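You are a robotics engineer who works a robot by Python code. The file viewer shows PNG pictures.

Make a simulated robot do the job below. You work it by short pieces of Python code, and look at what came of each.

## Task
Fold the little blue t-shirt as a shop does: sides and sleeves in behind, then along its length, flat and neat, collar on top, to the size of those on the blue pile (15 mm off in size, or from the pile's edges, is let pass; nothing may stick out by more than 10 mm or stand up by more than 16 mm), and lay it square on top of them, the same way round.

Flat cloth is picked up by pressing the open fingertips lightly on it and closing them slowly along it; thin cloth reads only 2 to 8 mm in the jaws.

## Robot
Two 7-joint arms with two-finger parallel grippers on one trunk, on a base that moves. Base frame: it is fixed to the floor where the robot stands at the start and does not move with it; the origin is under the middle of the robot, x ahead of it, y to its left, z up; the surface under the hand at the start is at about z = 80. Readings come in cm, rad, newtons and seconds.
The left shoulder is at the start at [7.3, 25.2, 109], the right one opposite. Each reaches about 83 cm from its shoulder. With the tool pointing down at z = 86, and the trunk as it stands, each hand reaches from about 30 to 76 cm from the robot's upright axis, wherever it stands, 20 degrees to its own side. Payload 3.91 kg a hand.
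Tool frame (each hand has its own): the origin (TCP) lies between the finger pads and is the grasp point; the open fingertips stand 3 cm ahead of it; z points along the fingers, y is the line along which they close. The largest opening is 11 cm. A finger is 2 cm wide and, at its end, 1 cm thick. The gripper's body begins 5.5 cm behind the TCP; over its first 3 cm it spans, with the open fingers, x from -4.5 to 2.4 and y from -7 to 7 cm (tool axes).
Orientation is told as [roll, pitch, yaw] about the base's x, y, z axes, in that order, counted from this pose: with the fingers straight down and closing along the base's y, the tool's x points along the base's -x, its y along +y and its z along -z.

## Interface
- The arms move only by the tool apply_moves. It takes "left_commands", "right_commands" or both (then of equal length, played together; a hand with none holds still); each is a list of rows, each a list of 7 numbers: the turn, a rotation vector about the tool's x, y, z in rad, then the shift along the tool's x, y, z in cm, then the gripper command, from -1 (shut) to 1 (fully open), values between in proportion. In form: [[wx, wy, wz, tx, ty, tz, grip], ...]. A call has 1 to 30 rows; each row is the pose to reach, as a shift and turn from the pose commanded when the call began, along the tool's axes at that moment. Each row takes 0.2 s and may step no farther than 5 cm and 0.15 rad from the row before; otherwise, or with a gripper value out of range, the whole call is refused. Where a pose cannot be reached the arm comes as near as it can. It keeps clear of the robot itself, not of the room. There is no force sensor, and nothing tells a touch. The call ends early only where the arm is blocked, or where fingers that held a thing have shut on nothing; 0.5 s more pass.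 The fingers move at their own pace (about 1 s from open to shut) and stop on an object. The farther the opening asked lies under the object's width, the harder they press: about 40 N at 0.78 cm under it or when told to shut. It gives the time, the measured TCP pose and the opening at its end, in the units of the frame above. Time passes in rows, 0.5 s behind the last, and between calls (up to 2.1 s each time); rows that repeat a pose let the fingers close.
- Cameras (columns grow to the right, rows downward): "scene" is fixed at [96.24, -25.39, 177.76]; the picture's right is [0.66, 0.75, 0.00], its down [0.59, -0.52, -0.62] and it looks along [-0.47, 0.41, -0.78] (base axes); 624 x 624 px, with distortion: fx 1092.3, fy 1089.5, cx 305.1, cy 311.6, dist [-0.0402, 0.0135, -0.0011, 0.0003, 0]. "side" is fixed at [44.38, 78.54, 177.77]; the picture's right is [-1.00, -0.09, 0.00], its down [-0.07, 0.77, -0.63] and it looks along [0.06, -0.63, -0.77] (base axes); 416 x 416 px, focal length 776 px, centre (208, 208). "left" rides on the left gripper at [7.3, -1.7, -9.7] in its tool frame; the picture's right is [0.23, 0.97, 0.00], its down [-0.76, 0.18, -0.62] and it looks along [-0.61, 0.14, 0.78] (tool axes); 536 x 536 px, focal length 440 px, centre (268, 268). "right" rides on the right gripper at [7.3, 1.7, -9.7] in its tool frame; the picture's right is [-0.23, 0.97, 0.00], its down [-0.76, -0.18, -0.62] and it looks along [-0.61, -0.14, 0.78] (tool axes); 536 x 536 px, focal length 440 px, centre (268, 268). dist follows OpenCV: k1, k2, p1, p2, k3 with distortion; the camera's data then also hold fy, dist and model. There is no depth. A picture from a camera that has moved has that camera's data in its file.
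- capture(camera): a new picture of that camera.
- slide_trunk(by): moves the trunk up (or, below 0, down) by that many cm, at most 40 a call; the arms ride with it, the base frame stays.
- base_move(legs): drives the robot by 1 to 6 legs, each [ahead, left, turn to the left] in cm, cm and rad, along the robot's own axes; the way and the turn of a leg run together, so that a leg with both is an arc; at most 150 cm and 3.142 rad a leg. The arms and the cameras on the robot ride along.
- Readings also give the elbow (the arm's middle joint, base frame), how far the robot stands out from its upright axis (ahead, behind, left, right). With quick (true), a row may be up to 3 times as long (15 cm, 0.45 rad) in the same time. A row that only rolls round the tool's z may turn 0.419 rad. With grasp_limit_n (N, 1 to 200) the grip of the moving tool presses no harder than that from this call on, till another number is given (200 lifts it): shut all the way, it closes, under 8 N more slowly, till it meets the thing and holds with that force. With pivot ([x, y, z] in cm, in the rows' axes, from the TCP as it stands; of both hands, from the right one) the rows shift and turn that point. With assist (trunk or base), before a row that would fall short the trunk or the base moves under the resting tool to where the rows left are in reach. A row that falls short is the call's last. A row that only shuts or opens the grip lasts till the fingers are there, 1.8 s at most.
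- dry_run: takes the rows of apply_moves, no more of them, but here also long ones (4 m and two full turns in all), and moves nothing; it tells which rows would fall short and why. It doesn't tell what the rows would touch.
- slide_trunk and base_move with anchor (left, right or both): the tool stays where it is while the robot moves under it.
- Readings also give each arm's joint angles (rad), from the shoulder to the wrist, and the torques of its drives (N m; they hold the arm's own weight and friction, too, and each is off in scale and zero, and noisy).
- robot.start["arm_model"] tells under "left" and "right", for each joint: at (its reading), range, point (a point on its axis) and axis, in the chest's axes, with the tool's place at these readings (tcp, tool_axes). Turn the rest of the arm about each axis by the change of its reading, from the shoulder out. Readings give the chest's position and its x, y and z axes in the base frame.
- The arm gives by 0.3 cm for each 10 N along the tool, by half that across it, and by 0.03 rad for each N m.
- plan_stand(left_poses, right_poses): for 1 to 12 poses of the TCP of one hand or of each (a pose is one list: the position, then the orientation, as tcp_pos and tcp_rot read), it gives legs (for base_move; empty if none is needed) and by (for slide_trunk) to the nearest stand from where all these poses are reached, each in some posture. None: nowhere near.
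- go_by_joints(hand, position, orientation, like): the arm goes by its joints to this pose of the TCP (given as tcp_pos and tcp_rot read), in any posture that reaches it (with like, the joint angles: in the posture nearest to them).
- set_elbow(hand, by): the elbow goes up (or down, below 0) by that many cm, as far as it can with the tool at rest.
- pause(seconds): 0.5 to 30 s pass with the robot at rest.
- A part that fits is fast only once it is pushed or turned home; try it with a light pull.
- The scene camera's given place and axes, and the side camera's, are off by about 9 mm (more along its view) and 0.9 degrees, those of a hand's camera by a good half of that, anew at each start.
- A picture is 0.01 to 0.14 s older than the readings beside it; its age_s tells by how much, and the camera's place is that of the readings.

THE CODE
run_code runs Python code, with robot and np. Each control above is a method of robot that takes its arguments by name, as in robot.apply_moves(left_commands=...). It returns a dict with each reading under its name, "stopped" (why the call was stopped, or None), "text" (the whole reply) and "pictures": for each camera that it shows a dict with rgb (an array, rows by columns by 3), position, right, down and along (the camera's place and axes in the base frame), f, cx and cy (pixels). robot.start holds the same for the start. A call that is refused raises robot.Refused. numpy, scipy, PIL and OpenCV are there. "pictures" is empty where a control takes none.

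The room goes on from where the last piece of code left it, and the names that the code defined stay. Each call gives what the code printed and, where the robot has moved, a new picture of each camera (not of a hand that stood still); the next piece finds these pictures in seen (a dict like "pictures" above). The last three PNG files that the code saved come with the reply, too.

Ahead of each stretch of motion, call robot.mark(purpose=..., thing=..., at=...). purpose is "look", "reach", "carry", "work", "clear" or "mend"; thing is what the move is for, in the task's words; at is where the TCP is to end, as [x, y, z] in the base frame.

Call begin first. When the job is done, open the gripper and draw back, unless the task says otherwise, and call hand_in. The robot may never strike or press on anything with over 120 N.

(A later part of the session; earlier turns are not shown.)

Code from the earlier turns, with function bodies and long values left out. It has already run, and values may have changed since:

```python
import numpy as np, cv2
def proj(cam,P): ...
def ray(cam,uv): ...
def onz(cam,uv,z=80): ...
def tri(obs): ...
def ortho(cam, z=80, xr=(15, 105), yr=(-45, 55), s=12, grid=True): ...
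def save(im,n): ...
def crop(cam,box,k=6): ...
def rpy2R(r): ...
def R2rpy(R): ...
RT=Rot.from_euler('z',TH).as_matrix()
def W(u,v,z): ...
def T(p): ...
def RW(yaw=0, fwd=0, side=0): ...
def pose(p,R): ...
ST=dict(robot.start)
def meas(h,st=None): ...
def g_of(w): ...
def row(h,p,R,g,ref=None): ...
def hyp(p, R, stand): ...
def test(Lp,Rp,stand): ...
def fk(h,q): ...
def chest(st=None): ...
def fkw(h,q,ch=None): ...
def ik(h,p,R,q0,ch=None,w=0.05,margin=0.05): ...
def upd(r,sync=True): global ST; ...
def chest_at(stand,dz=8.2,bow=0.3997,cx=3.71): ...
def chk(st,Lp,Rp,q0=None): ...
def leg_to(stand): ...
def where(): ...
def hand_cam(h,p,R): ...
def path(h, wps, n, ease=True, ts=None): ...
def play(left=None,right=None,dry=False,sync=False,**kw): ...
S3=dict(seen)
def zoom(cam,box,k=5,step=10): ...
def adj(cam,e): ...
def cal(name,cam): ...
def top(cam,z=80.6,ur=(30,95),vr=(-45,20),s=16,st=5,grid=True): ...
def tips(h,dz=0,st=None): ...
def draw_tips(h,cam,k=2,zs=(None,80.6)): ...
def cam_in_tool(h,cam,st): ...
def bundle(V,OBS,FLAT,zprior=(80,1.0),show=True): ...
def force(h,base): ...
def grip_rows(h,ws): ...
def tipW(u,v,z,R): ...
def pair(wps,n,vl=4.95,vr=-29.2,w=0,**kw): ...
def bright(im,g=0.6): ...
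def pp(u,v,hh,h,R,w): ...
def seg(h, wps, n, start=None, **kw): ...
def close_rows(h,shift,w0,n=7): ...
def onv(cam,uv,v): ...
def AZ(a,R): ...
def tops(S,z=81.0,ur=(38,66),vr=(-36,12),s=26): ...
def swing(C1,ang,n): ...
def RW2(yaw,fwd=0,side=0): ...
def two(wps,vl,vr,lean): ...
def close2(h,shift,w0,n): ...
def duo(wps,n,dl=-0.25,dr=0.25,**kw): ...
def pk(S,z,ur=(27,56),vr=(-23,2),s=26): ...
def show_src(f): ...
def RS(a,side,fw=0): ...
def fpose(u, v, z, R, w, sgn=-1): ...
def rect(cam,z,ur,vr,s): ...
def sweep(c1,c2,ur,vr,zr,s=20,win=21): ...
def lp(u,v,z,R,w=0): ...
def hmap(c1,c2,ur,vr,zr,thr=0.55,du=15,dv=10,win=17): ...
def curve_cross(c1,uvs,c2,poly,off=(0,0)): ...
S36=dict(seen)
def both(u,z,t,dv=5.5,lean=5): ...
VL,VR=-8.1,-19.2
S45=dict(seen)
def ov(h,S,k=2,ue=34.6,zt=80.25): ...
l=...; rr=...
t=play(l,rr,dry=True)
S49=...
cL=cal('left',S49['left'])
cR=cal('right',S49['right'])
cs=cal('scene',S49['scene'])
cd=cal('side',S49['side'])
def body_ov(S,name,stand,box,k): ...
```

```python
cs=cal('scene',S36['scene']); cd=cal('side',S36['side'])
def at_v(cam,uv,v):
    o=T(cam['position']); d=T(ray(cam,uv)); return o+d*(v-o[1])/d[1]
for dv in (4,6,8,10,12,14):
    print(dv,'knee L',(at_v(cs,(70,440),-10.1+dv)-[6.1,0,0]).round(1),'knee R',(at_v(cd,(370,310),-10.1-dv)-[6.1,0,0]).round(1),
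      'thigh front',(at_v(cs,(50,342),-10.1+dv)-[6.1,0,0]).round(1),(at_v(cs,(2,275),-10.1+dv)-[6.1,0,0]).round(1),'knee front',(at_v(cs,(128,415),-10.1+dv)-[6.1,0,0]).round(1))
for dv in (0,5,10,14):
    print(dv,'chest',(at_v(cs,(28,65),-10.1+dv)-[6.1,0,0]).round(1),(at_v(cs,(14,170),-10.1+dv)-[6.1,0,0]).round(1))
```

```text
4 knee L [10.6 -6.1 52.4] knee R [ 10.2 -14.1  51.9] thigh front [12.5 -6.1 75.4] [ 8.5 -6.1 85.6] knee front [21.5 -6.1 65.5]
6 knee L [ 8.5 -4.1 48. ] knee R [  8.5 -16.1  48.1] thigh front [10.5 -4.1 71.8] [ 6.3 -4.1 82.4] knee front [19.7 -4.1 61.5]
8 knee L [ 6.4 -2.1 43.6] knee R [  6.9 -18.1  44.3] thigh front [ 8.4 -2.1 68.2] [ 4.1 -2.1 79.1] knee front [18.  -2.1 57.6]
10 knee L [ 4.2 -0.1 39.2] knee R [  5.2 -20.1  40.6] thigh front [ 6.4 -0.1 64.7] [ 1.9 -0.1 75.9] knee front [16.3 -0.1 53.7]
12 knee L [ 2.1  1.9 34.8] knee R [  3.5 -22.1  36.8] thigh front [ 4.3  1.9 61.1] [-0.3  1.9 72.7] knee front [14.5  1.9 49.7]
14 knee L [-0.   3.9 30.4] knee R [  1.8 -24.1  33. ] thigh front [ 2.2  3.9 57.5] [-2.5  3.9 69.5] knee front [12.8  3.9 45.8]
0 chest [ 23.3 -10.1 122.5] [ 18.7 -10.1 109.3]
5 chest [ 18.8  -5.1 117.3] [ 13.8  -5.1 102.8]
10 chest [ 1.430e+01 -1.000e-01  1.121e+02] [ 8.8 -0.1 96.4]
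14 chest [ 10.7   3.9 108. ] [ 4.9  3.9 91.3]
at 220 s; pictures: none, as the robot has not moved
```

```python
robot.mark(purpose='work',thing='folded blue t-shirt, press the fold and slide it to the edge',at=[float(x) for x in W(36.6,-13.9,84)])
l,rr=duo([(39.6,-0.3,4.2,4,0),(38.8,-0.3,0.55,0,0)],9)
l2=seg('left',[pp(36.7-0.25,VL-0.3,0.55,'left',RW2(-90,0,-5),0)],5,start=l[-1]); r2=seg('right',[pp(36.7+0.25,VR-0.3,0.55,'right',RW2(90,0,5),0)],5,start=rr[-1])
l+=l2; rr+=r2
B=dict(ST)
t=play(l,rr,dry=True)
if 'every row' in t:
    r=play(l,rr); where(); print(force('left',B),force('right',B))
    S50={k:robot.capture(camera=k)['pictures'][k] for k in ['scene','side','left','right']}
    save(pk(S50,81.5,(28,58),(-26,-1),22),'a.png')
```

```text
every row is in reach
stand [ -9.2 -13.8] -0.3
left [36.51 -8.24 83.59] cmd [36.45 -8.14 83.4 ] z-axis [ 0.01 -0.09 -1.  ] w 0.0 q [1.609, 0.428, -1.564, 1.73, 1.237, -1.393, -0.251] tq [19.66, 0.37, 4.04, 4.28, 0.34, -0.14, 0.04]
right [ 36.97 -19.75  84.18] cmd [ 36.95 -19.76  84.04] z-axis [ 0.    0.09 -1.  ] w 0.0 q [1.641, 0.426, -1.581, 1.716, 1.271, -1.386, -0.271] tq [15.08, -1.15, 4.7, 3.61, 0.36, -0.63, -0.03]
(array([3.9, 0.1, 5.2]), np.float64(7.1)) (array([ 3.1, -0.2,  3.7]), np.float64(5.1))
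at 223 s; pictures: scene, right, left, side, a.png
```

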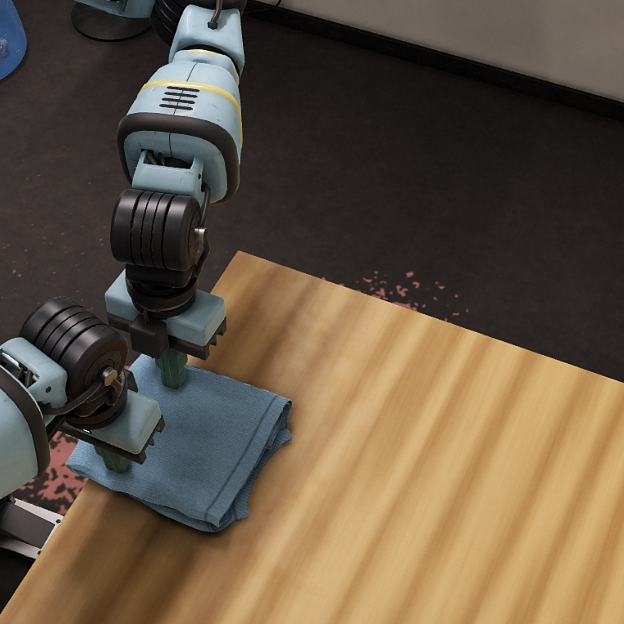

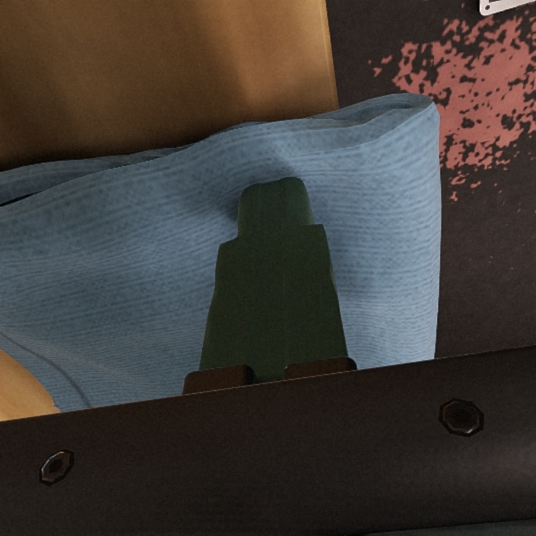

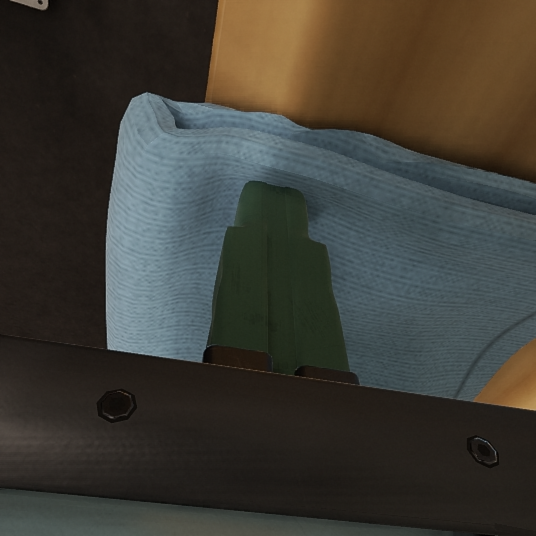

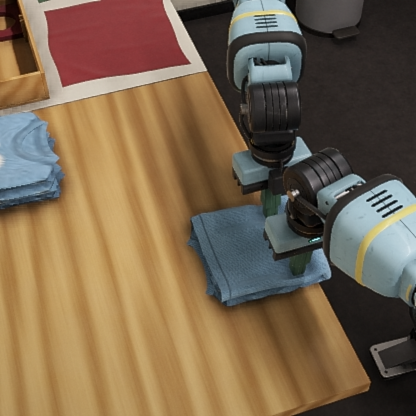

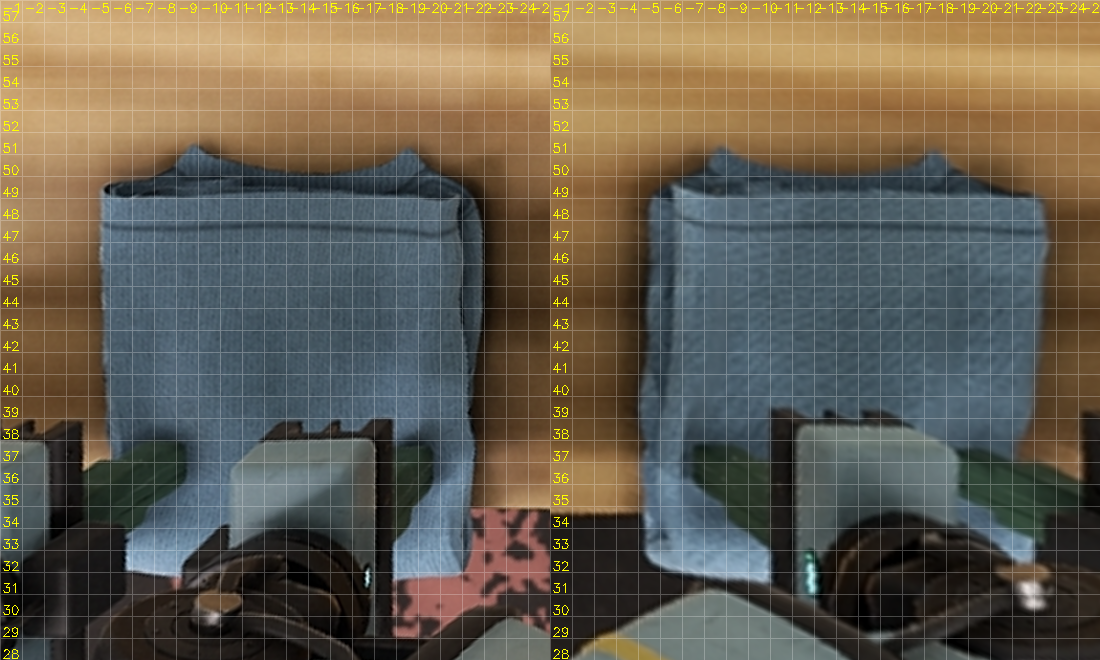

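```python
robot.mark(purpose='reach',thing='fold end of the folded blue t-shirt',at=[float(x) for x in W(31.4,-14,81.8)])
l,rr=duo([(36.3,-0.3,4.6,3,0.6),(31.3,-0.35,6.3,36,3.5),(29.3,-0.4,3.2,62,5.2),(30.0,-0.45,0.3,72,5.4)],17,ts=[0.17,0.52,0.8,1])
t=play(l,rr,dry=True)
if 'every row' in t:
    r=play(l,rr); where()
    S51={k:robot.capture(camera=k)['pictures'][k] for k in ['scene','side','left','right']}
    save(pk(S51,81.5,(28,58),(-26,-1),22),'a.png')
```

```text
every row is in reach
stand [ -9.2 -13.8] -0.3
left [26.86 -8.26 81.1 ] cmd [26.91 -8.29 81.08] z-axis [ 0.95 -0.09 -0.31] w 5.25 q [1.347, 0.316, -2.168, 2.084, -0.508, -1.888, 0.428] tq [14.99, 0.11, 3.02, 7.53, -0.58, -0.38, 0.06]
right [ 27.36 -19.88  81.82] cmd [ 27.41 -19.91  81.72] z-axis [ 0.95  0.08 -0.31] w 5.21 q [1.374, 0.34, -2.164, 2.112, -0.497, -1.871, 0.419] tq [10.79, -1.06, 2.28, 6.66, -0.63, -0.93, -0.07]
at 227 s; pictures: scene, right, left, side, a.png
```

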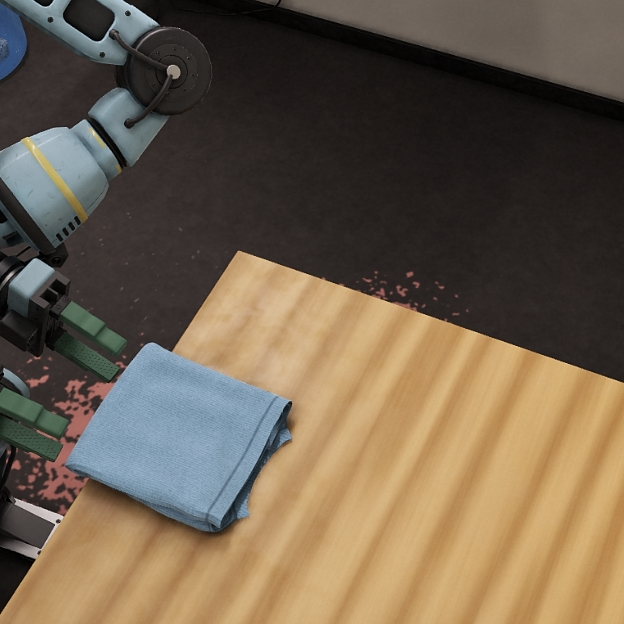

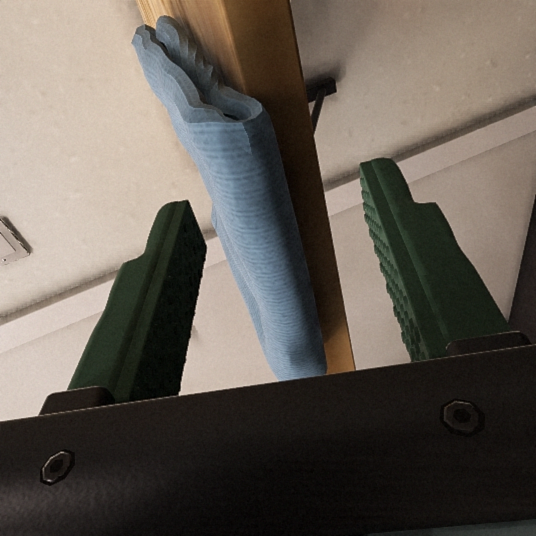

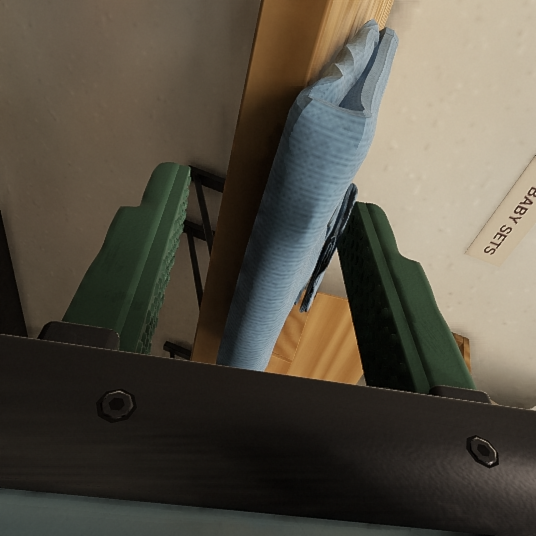

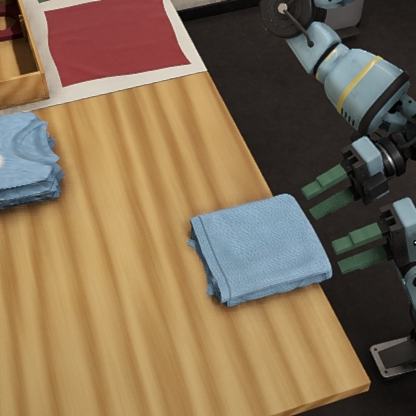

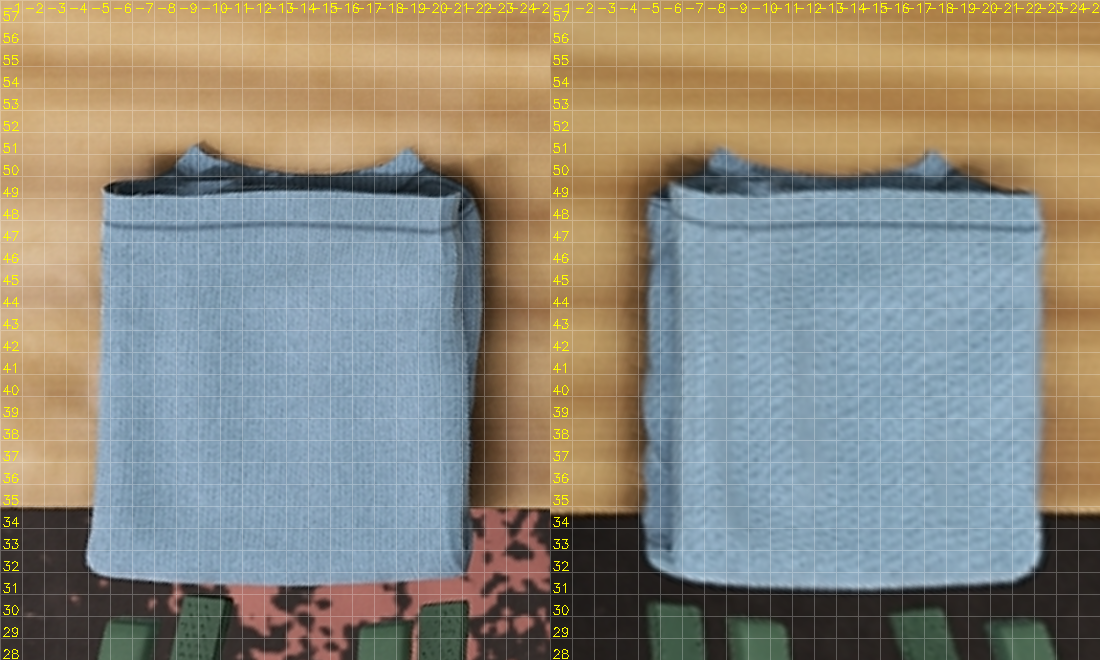

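```python
robot.mark(purpose='reach',thing='fold end of the folded blue t-shirt',at=[float(x) for x in W(31.5,-14.1,81.5)])
l,rr=duo([(34.35,-0.5,0.25,72,5.2),(34.35,-0.5,0.3,72,0)],12,ts=[0.42,1],ease=False)
l.append(l[-1]); rr.append(rr[-1])
B=dict(ST)
r=play(l,rr); where(); print(force('left',B),force('right',B))
S52={k:robot.capture(camera=k)['pictures'][k] for k in ['scene','side']}
save(pk(S52,81.5,(28,58),(-26,-1),22),'a.png')
```

```text
stand [ -9.2 -13.8] -0.3
left [31.2  -8.38 81.1 ] cmd [31.26 -8.34 81.08] z-axis [ 0.95 -0.09 -0.3 ] w 0.88 q [1.335, 0.375, -2.046, 2.019, -0.504, -1.733, 0.374] tq [13.99, -0.15, 3.02, 6.96, -0.27, -0.28, -0.01]
right [ 31.73 -19.92  81.8 ] cmd [ 31.76 -19.96  81.72] z-axis [ 0.95  0.08 -0.31] w 0.7 q [1.356, 0.401, -2.039, 2.044, -0.492, -1.712, 0.36] tq [10.43, -0.33, 2.6, 6.43, -0.33, -0.71, -0.09]
(array([-0.9,  0.5,  1.9]), np.float64(1.5)) (array([-1.3, -0.4,  1.6]), np.float64(0.9))
at 241 s; pictures: scene, right, left, side, a.png
```

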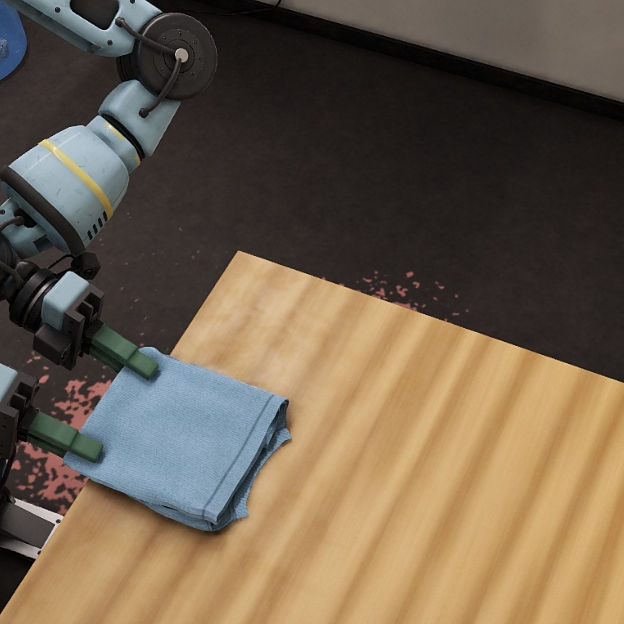

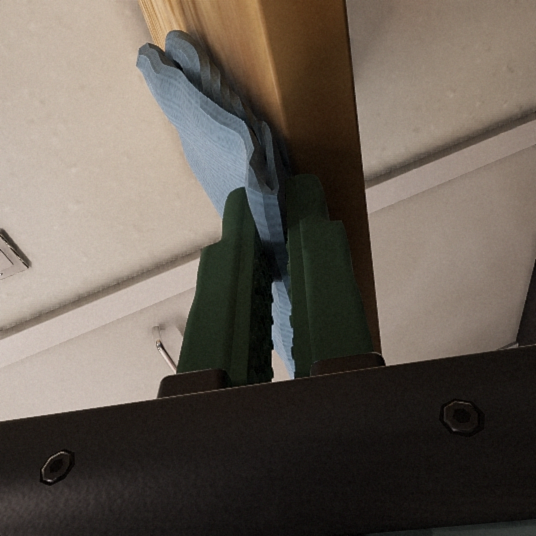

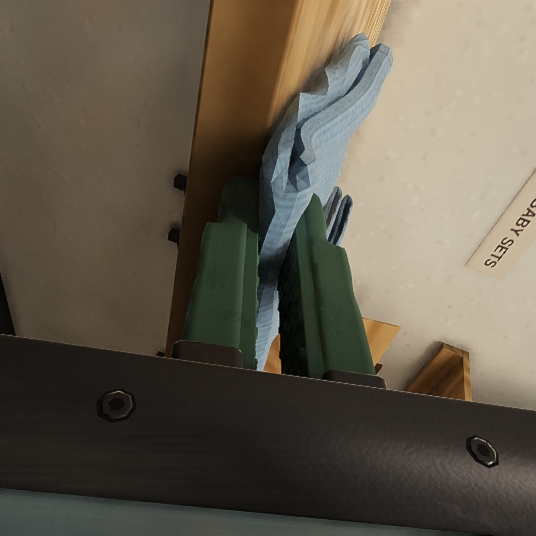

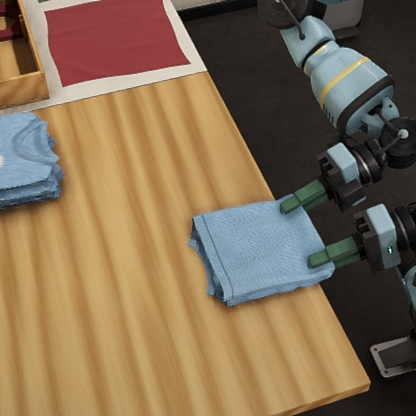

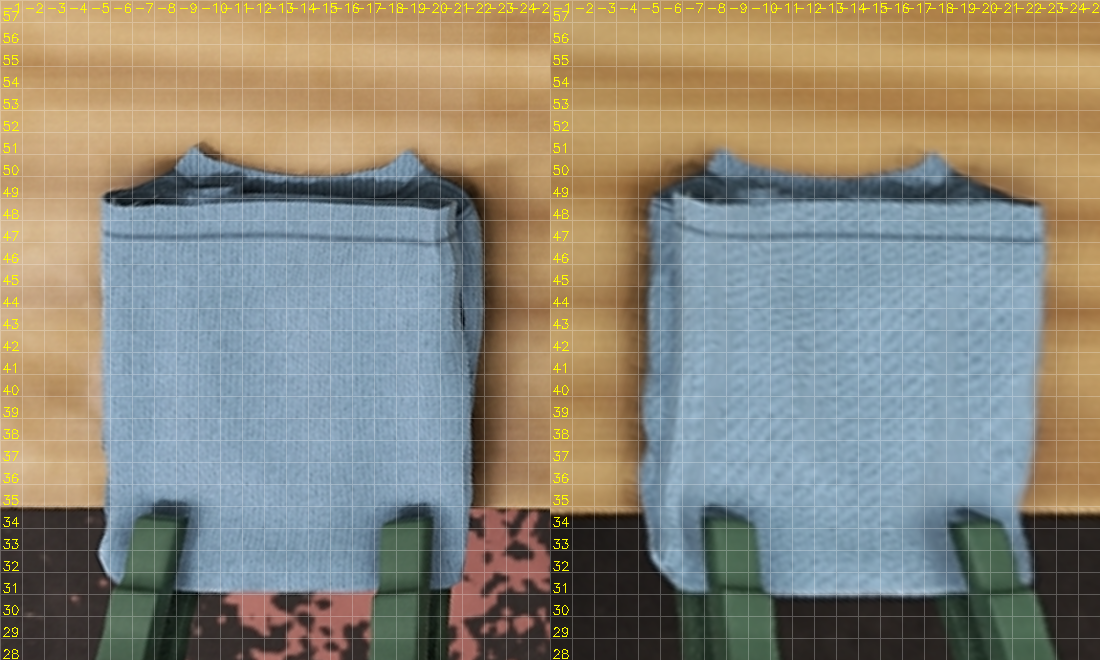

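```python
l,rr=duo([(34.1,-0.5,3.5,61,0),(35.6,-0.5,10.5,37,0),(36.8,-0.5,17.0,12,0),(36.0,-0.5,22.3,2,0)],20)
t=play(l,rr,dry=True)
if 'every row' in t:
    robot.mark(purpose='carry',thing='folded blue t-shirt',at=[float(x) for x in (l[-1][0]+rr[-1][0])/2])
    r=play(l,rr); where()
```

```text
every row is in reach
stand [ -9.2 -13.8] -0.3
left [ 35.55  -8.33 105.2 ] cmd [ 35.65  -8.34 105.15] z-axis [ 0.03 -0.09 -1.  ] w 0.8 q [1.904, 0.422, -1.283, 1.869, 1.562, -1.747, -0.133] tq [23.9, 0.21, 5.68, 0.66, 0.09, -0.22, -0.04]
right [ 36.06 -19.93 105.87] cmd [ 36.15 -19.96 105.79] z-axis [ 0.04  0.09 -1.  ] w 0.66 q [1.927, 0.433, -1.29, 1.852, 1.581, -1.74, -0.168] tq [17.49, -0.68, 5.71, 1.77, 0.17, -0.69, -0.09]
at 245 s; pictures: scene, right, left, side
```

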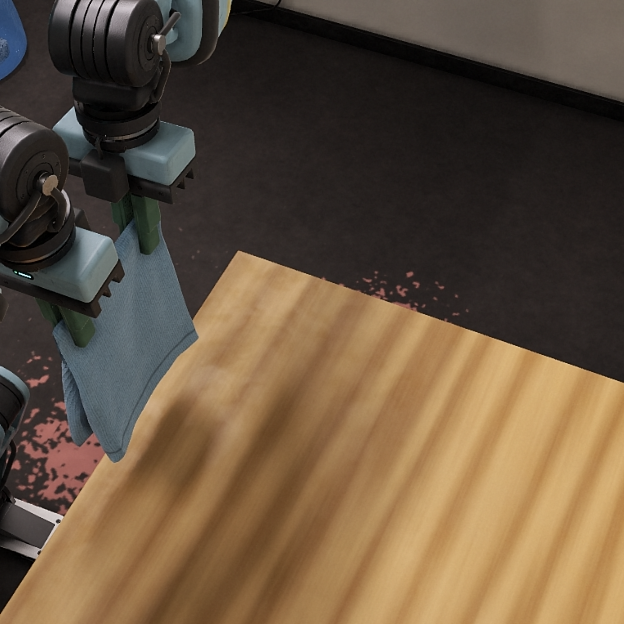

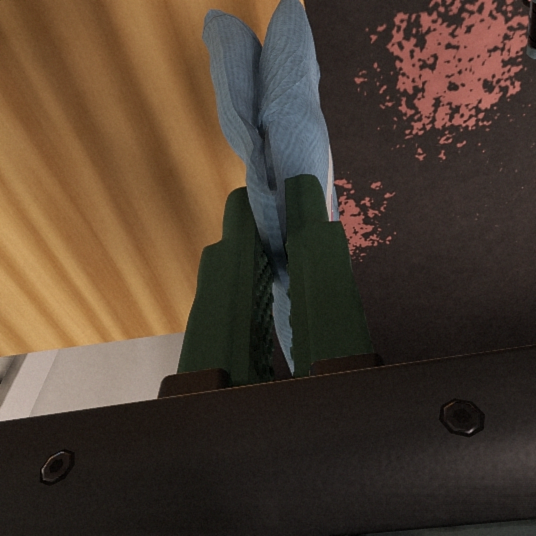

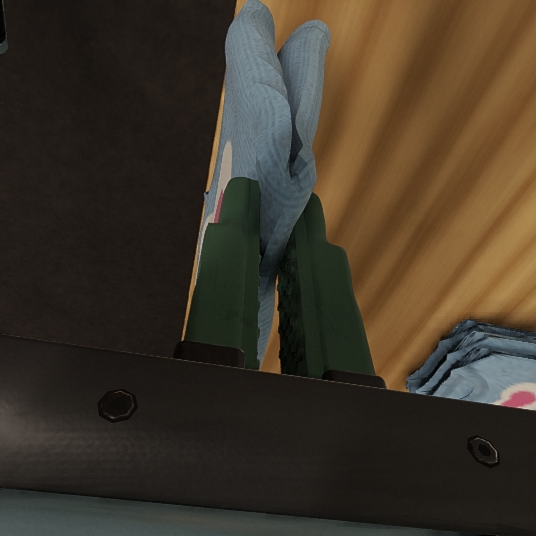

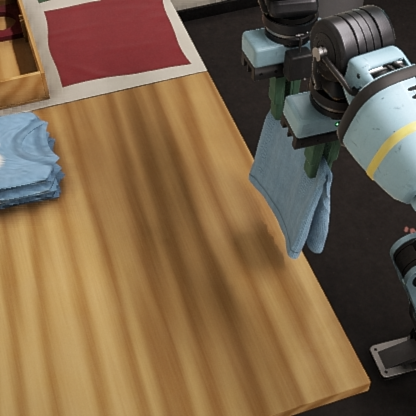

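```python
S53=dict(seen)
save(bright(zoom(S53['side'],(0,0,130,220),5)),'a.png')
save(bright(zoom(S3['right'],(0,120,230,420),4)),'b.png')
save(bright(zoom(S51['left'],(240,170,500,400),4)),'c.png')
cd=cal('side',S53['side'])
print(T(onz(cd,(330,30),0)), T(onz(cd,(50,100),80.3)), T(onz(cd,(0,110),80.3)))
```

```text
[-4.81721061e+01 -1.57642828e+02  2.84217094e-14] [ 64.68137023 -59.62550236  80.3       ] [ 73.90693687 -59.83411167  80.3       ]
at 245 s; pictures: a.png, b.png, c.png
```

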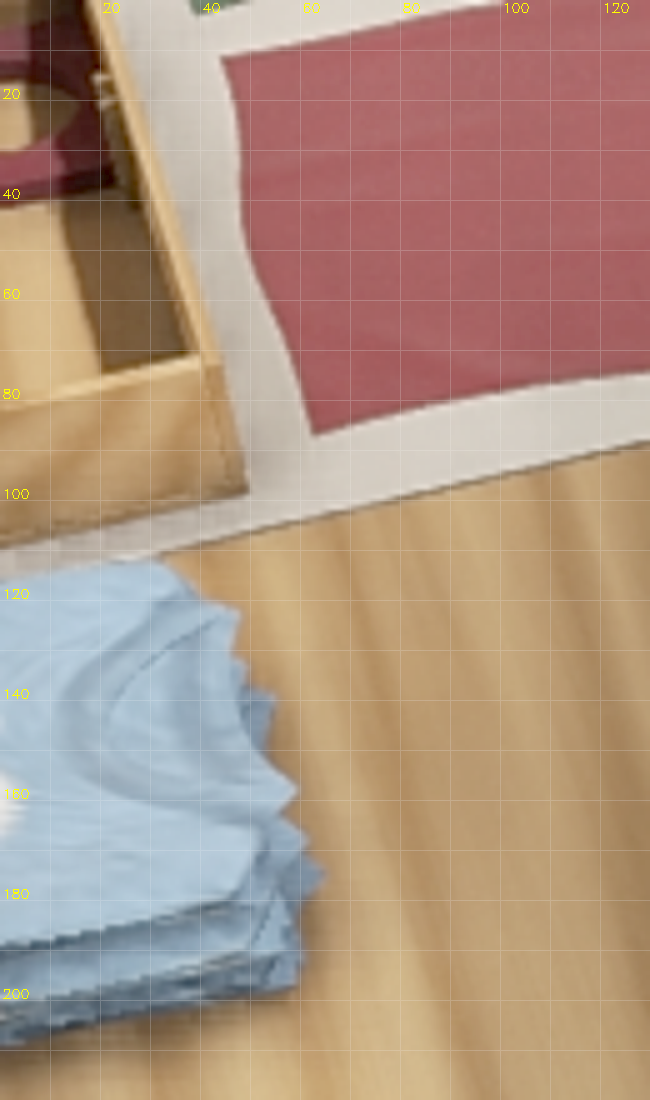

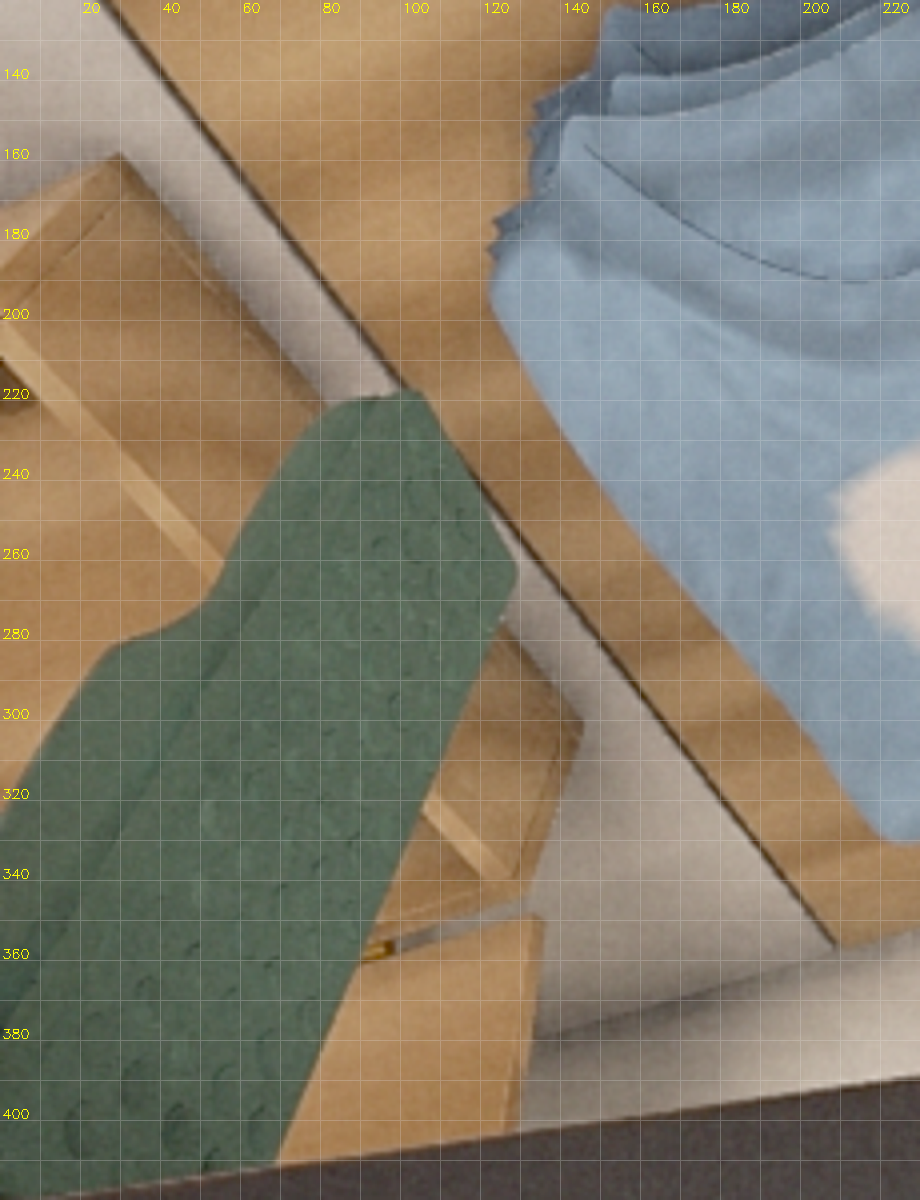

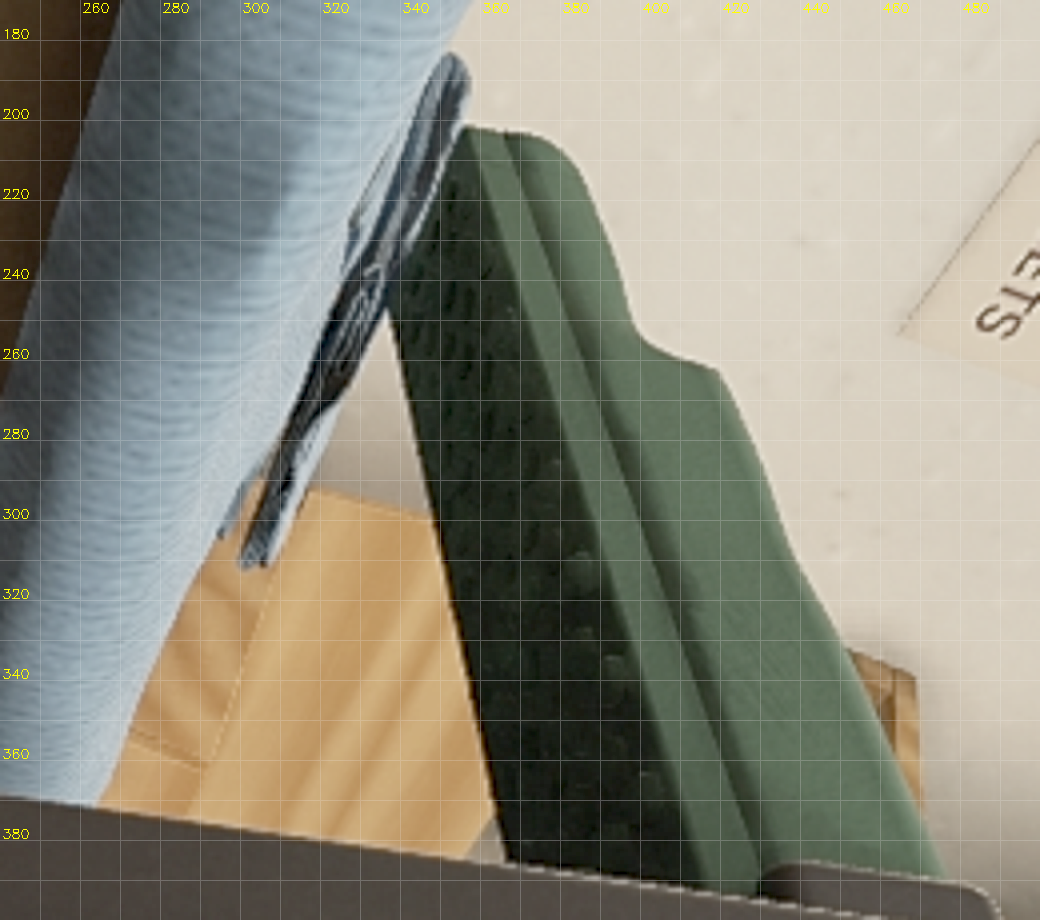

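```python
c3=cal('right',S3['right']); c51=cal('left',S51['left']); c45=cal('left',S45['left'])
print(T(c3['position']))
a=T(onz(c3,(30,158),80.4)); b=T(onz(c3,(145,300),80.4)); print('box bottom corners',a.round(1),b.round(1))
for v in (-59.0,-59.7):
    print(v,'top far corner',at_v(c3,(131,343),v).round(1),'lid',at_v(c3,(135,350),v).round(1),at_v(c3,(128,402),v).round(1))
    print(' left cam lid',at_v(c51,(318,292),v).round(1),at_v(c51,(348,300),v).round(1),at_v(c51,(452,332),v).round(1),at_v(c51,(468,339),v).round(1),'box near top',at_v(c51,(292,362),v).round(1))
P,e=tri([(c3,(135,350)),(c51,(318,292))]); print(T(P).round(1),e)
print('side top corner',at_v(cd,(43,73),-59.7).round(1))
save(bright(zoom(S52 and seen['left'],(380,260,536,420),5)),'a.png')
for nm in ['S%d'%i for i in range(0,54)]:
    S=globals().get(nm)
    if isinstance(S,dict):
        for h in ('left','right'):
            if h in S and isinstance(S[h],dict):
                c=cal(h,S[h]); P=W(86,-59.7,100); 
                if (P-c['position'])@c['along']>0:
                    uv=proj(c,P)
                    if 0<uv[0]<536 and 0<uv[1]<380: print(nm,h,uv.round(0),T(c['position']).round(0))
```

```text
[ 58.31319268 -34.35135793 116.33468226]
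box bottom corners [ 64.7 -60.   80.4] [ 82.9 -60.1  80.4]
-59.0 top far corner [ 81.8 -59.   88. ] lid [ 82.6 -59.   88.2] [ 83.7 -59.   93.3]
 left cam lid [ 80.8 -59.   85.9] [ 81.9 -59.   91.9] [ 84.7 -59.  113.2] [ 84.6 -59.  116.4] box near top [ 62.8 -59.   85.7]
-59.7 top far corner [ 82.5 -59.7  87.2] lid [ 83.3 -59.7  87.4] [ 84.4 -59.7  92.7]
 left cam lid [ 81.5 -59.7  85.9] [ 82.7 -59.7  92. ] [ 85.5 -59.7 113.5] [ 85.3 -59.7 116.9] box near top [ 63.3 -59.7  85.7]
[ 84.1 -61.3  86.1] [0.5766869865566626, 0.5766869865566635]
side top corner [ 65.  -59.7  86.7]
S24 left [387. 353.] [26.  4. 86.]
S45 left [387. 307.] [18.  0. 82.]
S51 left [388. 304.] [18.  0. 82.]
at 245 s; pictures: a.png
```

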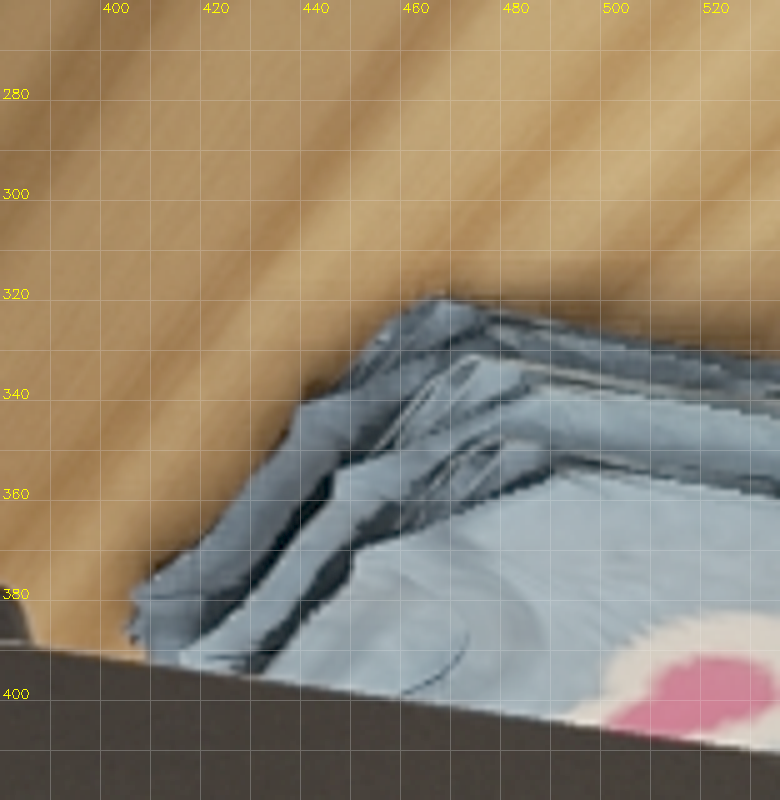

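```python
VC=-43.95
seq=[both(62,98,2,5.55),both(68,97.5,-8,5.55),both(73.5,95,-8,5.55),both(78,91,0,5.55),both(80.6,88.5,8,5.55),both(83,88,13,5.55),both(85.3,88.5,16,5.55),both(85,93,18,5.55)]
tt=test([a for a,b in seq],[b for a,b in seq],(17.3,-43.6,0)); print(tt[:600])
q0={h:np.array(ST[h+'_joint angles']) for h in ('left','right')}
chk((17.3,-43.6,0),[a for a,b in seq],[b for a,b in seq],q0)
print(leg_to((17.3,-43.6,0)))
```

```text
every row is in reach
(17.3, -43.6, 0)
  left [ 62. -38. 101.] [ 1.83  0.43 -1.34  1.89  1.48 -1.69 -0.14] 0.0 0.0 [ 54.  -7. 114.]
  left [ 68. -38. 100.] [ 1.83  0.32 -1.32  1.47  1.58 -1.74 -0.42] 0.0 0.0 [ 55. -11. 114.]
  left [ 74. -38.  98.] [ 1.83  0.22 -1.35  1.17  1.54 -1.71 -0.62] 0.0 0.0 [ 56. -14. 114.]
  left [ 78. -38.  94.] [ 1.8   0.19 -1.4   1.06  1.41 -1.54 -0.71] 0.0 0.0 [ 56. -15. 112.]
  left [ 80. -38.  91.] [ 1.77  0.19 -1.44  1.07  1.3  -1.4  -0.7 ] 0.0 0.0 [ 55. -15. 111.]
  left [ 82. -38.  91.] [ 1.77  0.18 -1.45  1.03  1.24 -1.32 -0.72] 0.0 0.0 [ 56. -15. 111.]
  left [ 84. -38.  91.] [ 1.78  0.14 -1.45  0.94  1.22 -1.28 -0.77] 0.0 0.0 [ 56. -17. 111.]
  left [ 84. -38.  96.] [ 1.84  0.18 -1.44  1.05  1.22 -1.33 -0.71] 0.0 0.0 [ 56. -15. 113.]
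  right [ 62. -50. 101.] [ 1.84  0.46 -1.35  1.9   1.49 -1.67 -0.15] 0.0 0.0 [ 54. -81. 114.]
  right [ 68. -50. 100.] [ 1.84  0.34 -1.33  1.48  1.6  -1.74 -0.42] 0.0 0.0 [ 55. -77. 114.]
  right [ 74. -50.  98.] [ 1.84  0.24 -1.36  1.19  1.55 -1.7  -0.63] 0.0 0.0 [ 56. -74. 114.]
  right [ 78. -50.  94.] [ 1.81  0.21 -1.41  1.08  1.43 -1.54 -0.71] 0.0 0.0 [ 56. -73. 112.]
  right [ 80. -50.  91.] [ 1.77  0.21 -1.45  1.09  1.31 -1.4  -0.7 ] 0.0 0.0 [ 55. -73. 111.]
  right [ 82. -50.  91.] [ 1.77  0.2  -1.46  1.05  1.25 -1.32 -0.72] 0.0 0.0 [ 55. -72. 111.]
  right [ 84. -50.  91.] [ 1.78  0.16 -1.46  0.96  1.23 -1.27 -0.77] 0.0 0.0 [ 56. -71. 111.]
  right [ 84. -50.  96.] [ 1.84  0.2  -1.45  1.07  1.23 -1.32 -0.71] 0.0 0.0 [ 56. -73. 114.]
[26.53705654357296, -29.738524729220583, 0.004605666738610736]
at 248 s; pictures: scene, side
```

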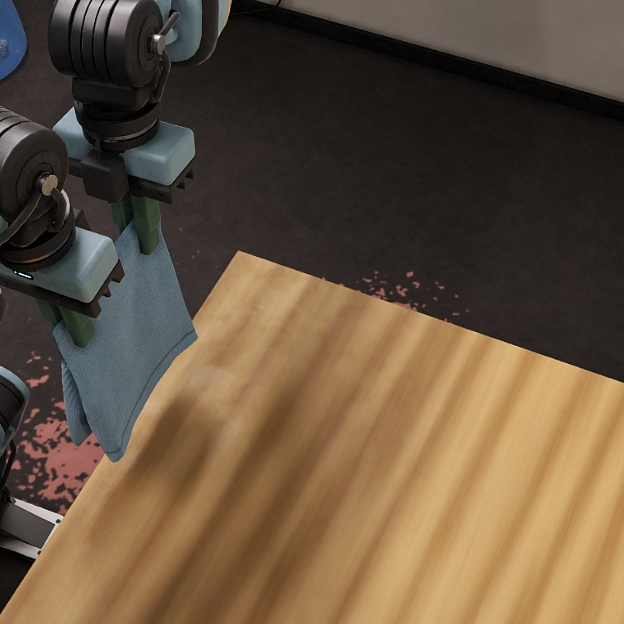

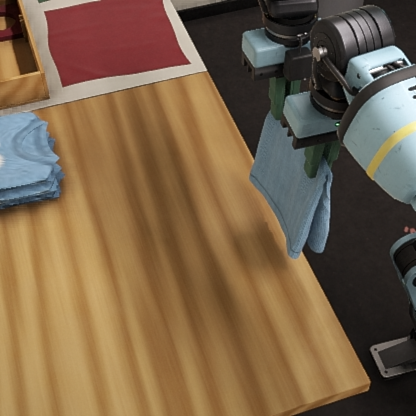

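```python
robot.mark(purpose='carry',thing='folded blue t-shirt to the blue pile',at=[float(x) for x in W(62.4,-43.95,105.5)])
r=upd(robot.base_move(legs=[leg_to((17.3,-43.6,0))])); where(); print(r['text'][:300])
```

```text
stand [ 17.8 -43.2] 0.2
left [ 62.17 -37.65 105.17] cmd [ 62.17 -37.65 105.17] z-axis [ 0.04 -0.09 -1.  ] w 0.8 q [1.904, 0.421, -1.283, 1.869, 1.56, -1.747, -0.133] tq [23.36, 0.63, 6.25, 1.21, 0.03, -0.09, 0.01]
right [ 62.74 -49.19 105.83] cmd [ 62.74 -49.19 105.83] z-axis [ 0.04  0.09 -1.  ] w 0.66 q [1.927, 0.433, -1.29, 1.854, 1.58, -1.74, -0.168] tq [16.72, -0.05, 5.82, 1.93, 0.21, -0.54, -0.09]
time: 252.1
left_tcp_pos: [72.19, -8.48, 105.17]
left_tcp_rot: [0.037, -0.086, -1.14]
left_grip_width: 0.8
left_joint angles: [1.904, 0.421, -1.283, 1.869, 1.56, -1.747, -0.133]
left_joint torques: [23.36, 0.63, 6.25, 1.21, 0.03, -0.09, 0.01]
left_elbow: [52.6, 16.21, 116.02]
right_tcp_pos: [77.49,
at 252 s; pictures: scene, right, left, side
```

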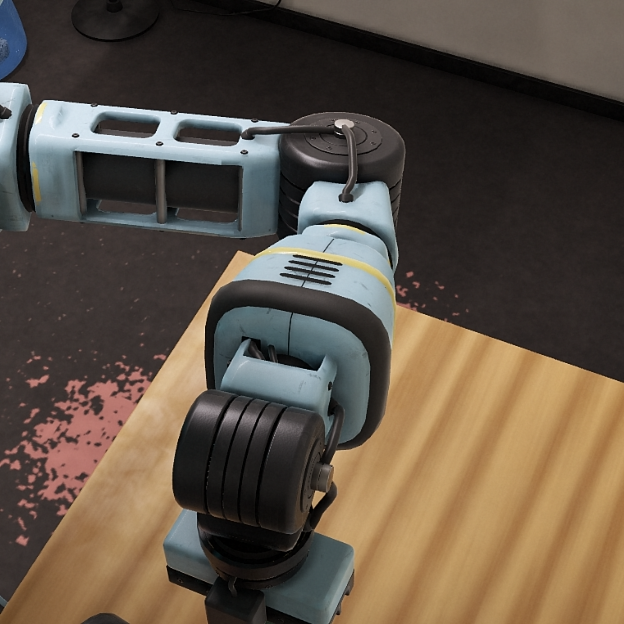

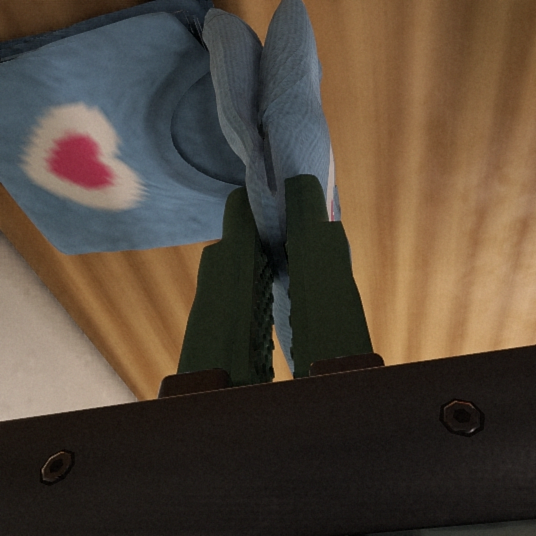

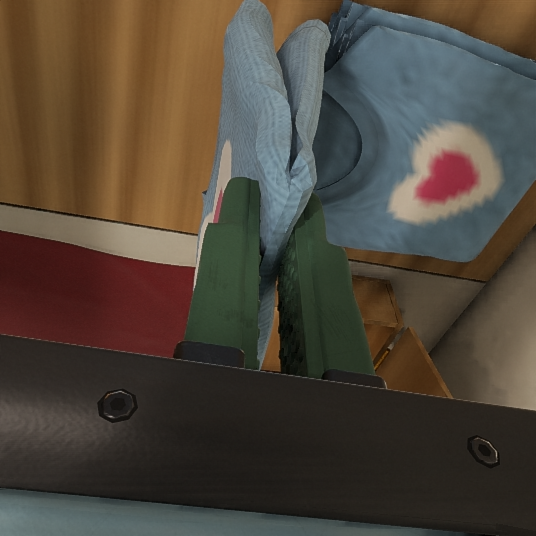

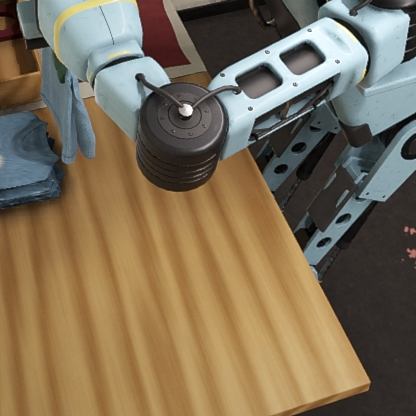

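```python
S54=dict(seen)
cL=cal('left',S54['left']); cR=cal('right',S54['right'])
ur=(60,96); vr=(-64,-29)
save(bright(np.hstack([top(cL,84.75,ur,vr,19,1),top(cR,85.4,ur,vr,19,1)]),0.7),'a.png')
print('wall L',[T(onz(cL,uv,79.6)).round(1) for uv in [(487,282),(530,232)]],'wall R',[T(onz(cR,uv,80.3)).round(1) for uv in [(0,232),(140,400)]])
print('box corner',T(onz(cL,(388,281),79.7)).round(1))
P,e=tri([(c3,(135,350)),(cL,(409,327))]); print('lid bottom',T(P).round(1),e)
print([at_v(cL,uv,P@RT[:,1]).round(1) for uv in [(409,327),(452,398)]])
for nm,ob in {'heart tip':[(cL,(478,168)),(cR,(48,160))],'heart notch':[(cL,(432,168)),(cR,(97,159))],'neck':[(cL,(361,150)),(cR,(171,135))]}.items():
    P,e=tri(ob); print(nm,T(P).round(2),np.round(e,2))
```

```text
wall L [array([ 93.6, -58.8,  79.6]), array([ 93.7, -51.2,  79.6])] wall R [array([ 94.8, -35.8,  80.3]), array([94.6, -2.2, 80.3])]
box corner [ 82.3 -61.   79.7]
lid bottom [ 80.8 -57.5  89.6] [0.47603900322432435, 0.4760390032243392]
[array([ 80.5, -57.5,  89.2]), array([ 82.4, -57.5,  96.1])]
heart tip [ 82.06 -43.83  83.73] [0.64 0.64]
heart notch [ 77.37 -43.8   85.32] [0.56 0.56]
neck [ 71.75 -43.97  84.35] [0.43 0.43]
at 252 s; pictures: a.png
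```

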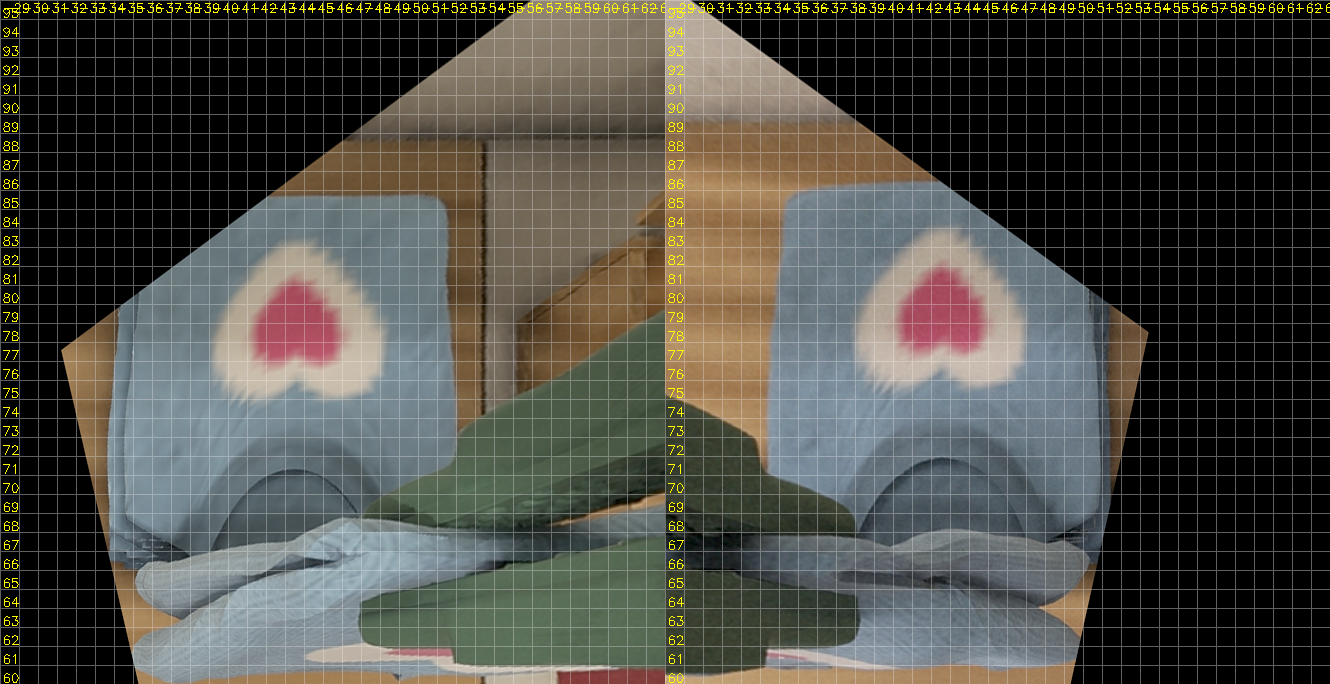

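```python
VL,VR=-38.35,-49.45
l,rr=duo([(61.9,0,19.2,0,0),(63.2,0,17.8,-2,0),(68,0,17.2,-8,0),(73,0,14.8,-8,0)],16)
t=play(l,rr,dry=True)
if 'every row' in t:
    robot.mark(purpose='carry',thing='folded blue t-shirt onto the blue pile',at=[float(x) for x in W(81.5,-43.9,91)])
    r=play(l,rr); where()
    S55={k:robot.capture(camera=k)['pictures'][k] for k in ['side']}
    save(bright(crop(S55['side'],(0,40,160,220),5)),'a.png')
```

```text
every row is in reach
stand [ 17.8 -43.2] 0.2
left [ 73.19 -38.09  97.63] cmd [ 73.17 -38.09  97.62] z-axis [-0.14 -0.08 -0.99] w 0.8 q [1.819, 0.232, -1.337, 1.223, 1.525, -1.714, -0.585] tq [28.38, 0.58, 5.32, 3.08, 0.11, -0.23, 0.04]
right [ 73.66 -49.66  98.3 ] cmd [ 73.67 -49.71  98.26] z-axis [-0.14  0.08 -0.99] w 0.66 q [1.834, 0.26, -1.34, 1.229, 1.541, -1.717, -0.604] tq [19.89, -0.04, 5.28, 3.16, 0.21, -0.61, -0.03]
at 259 s; pictures: scene, right, left, side, a.png
```

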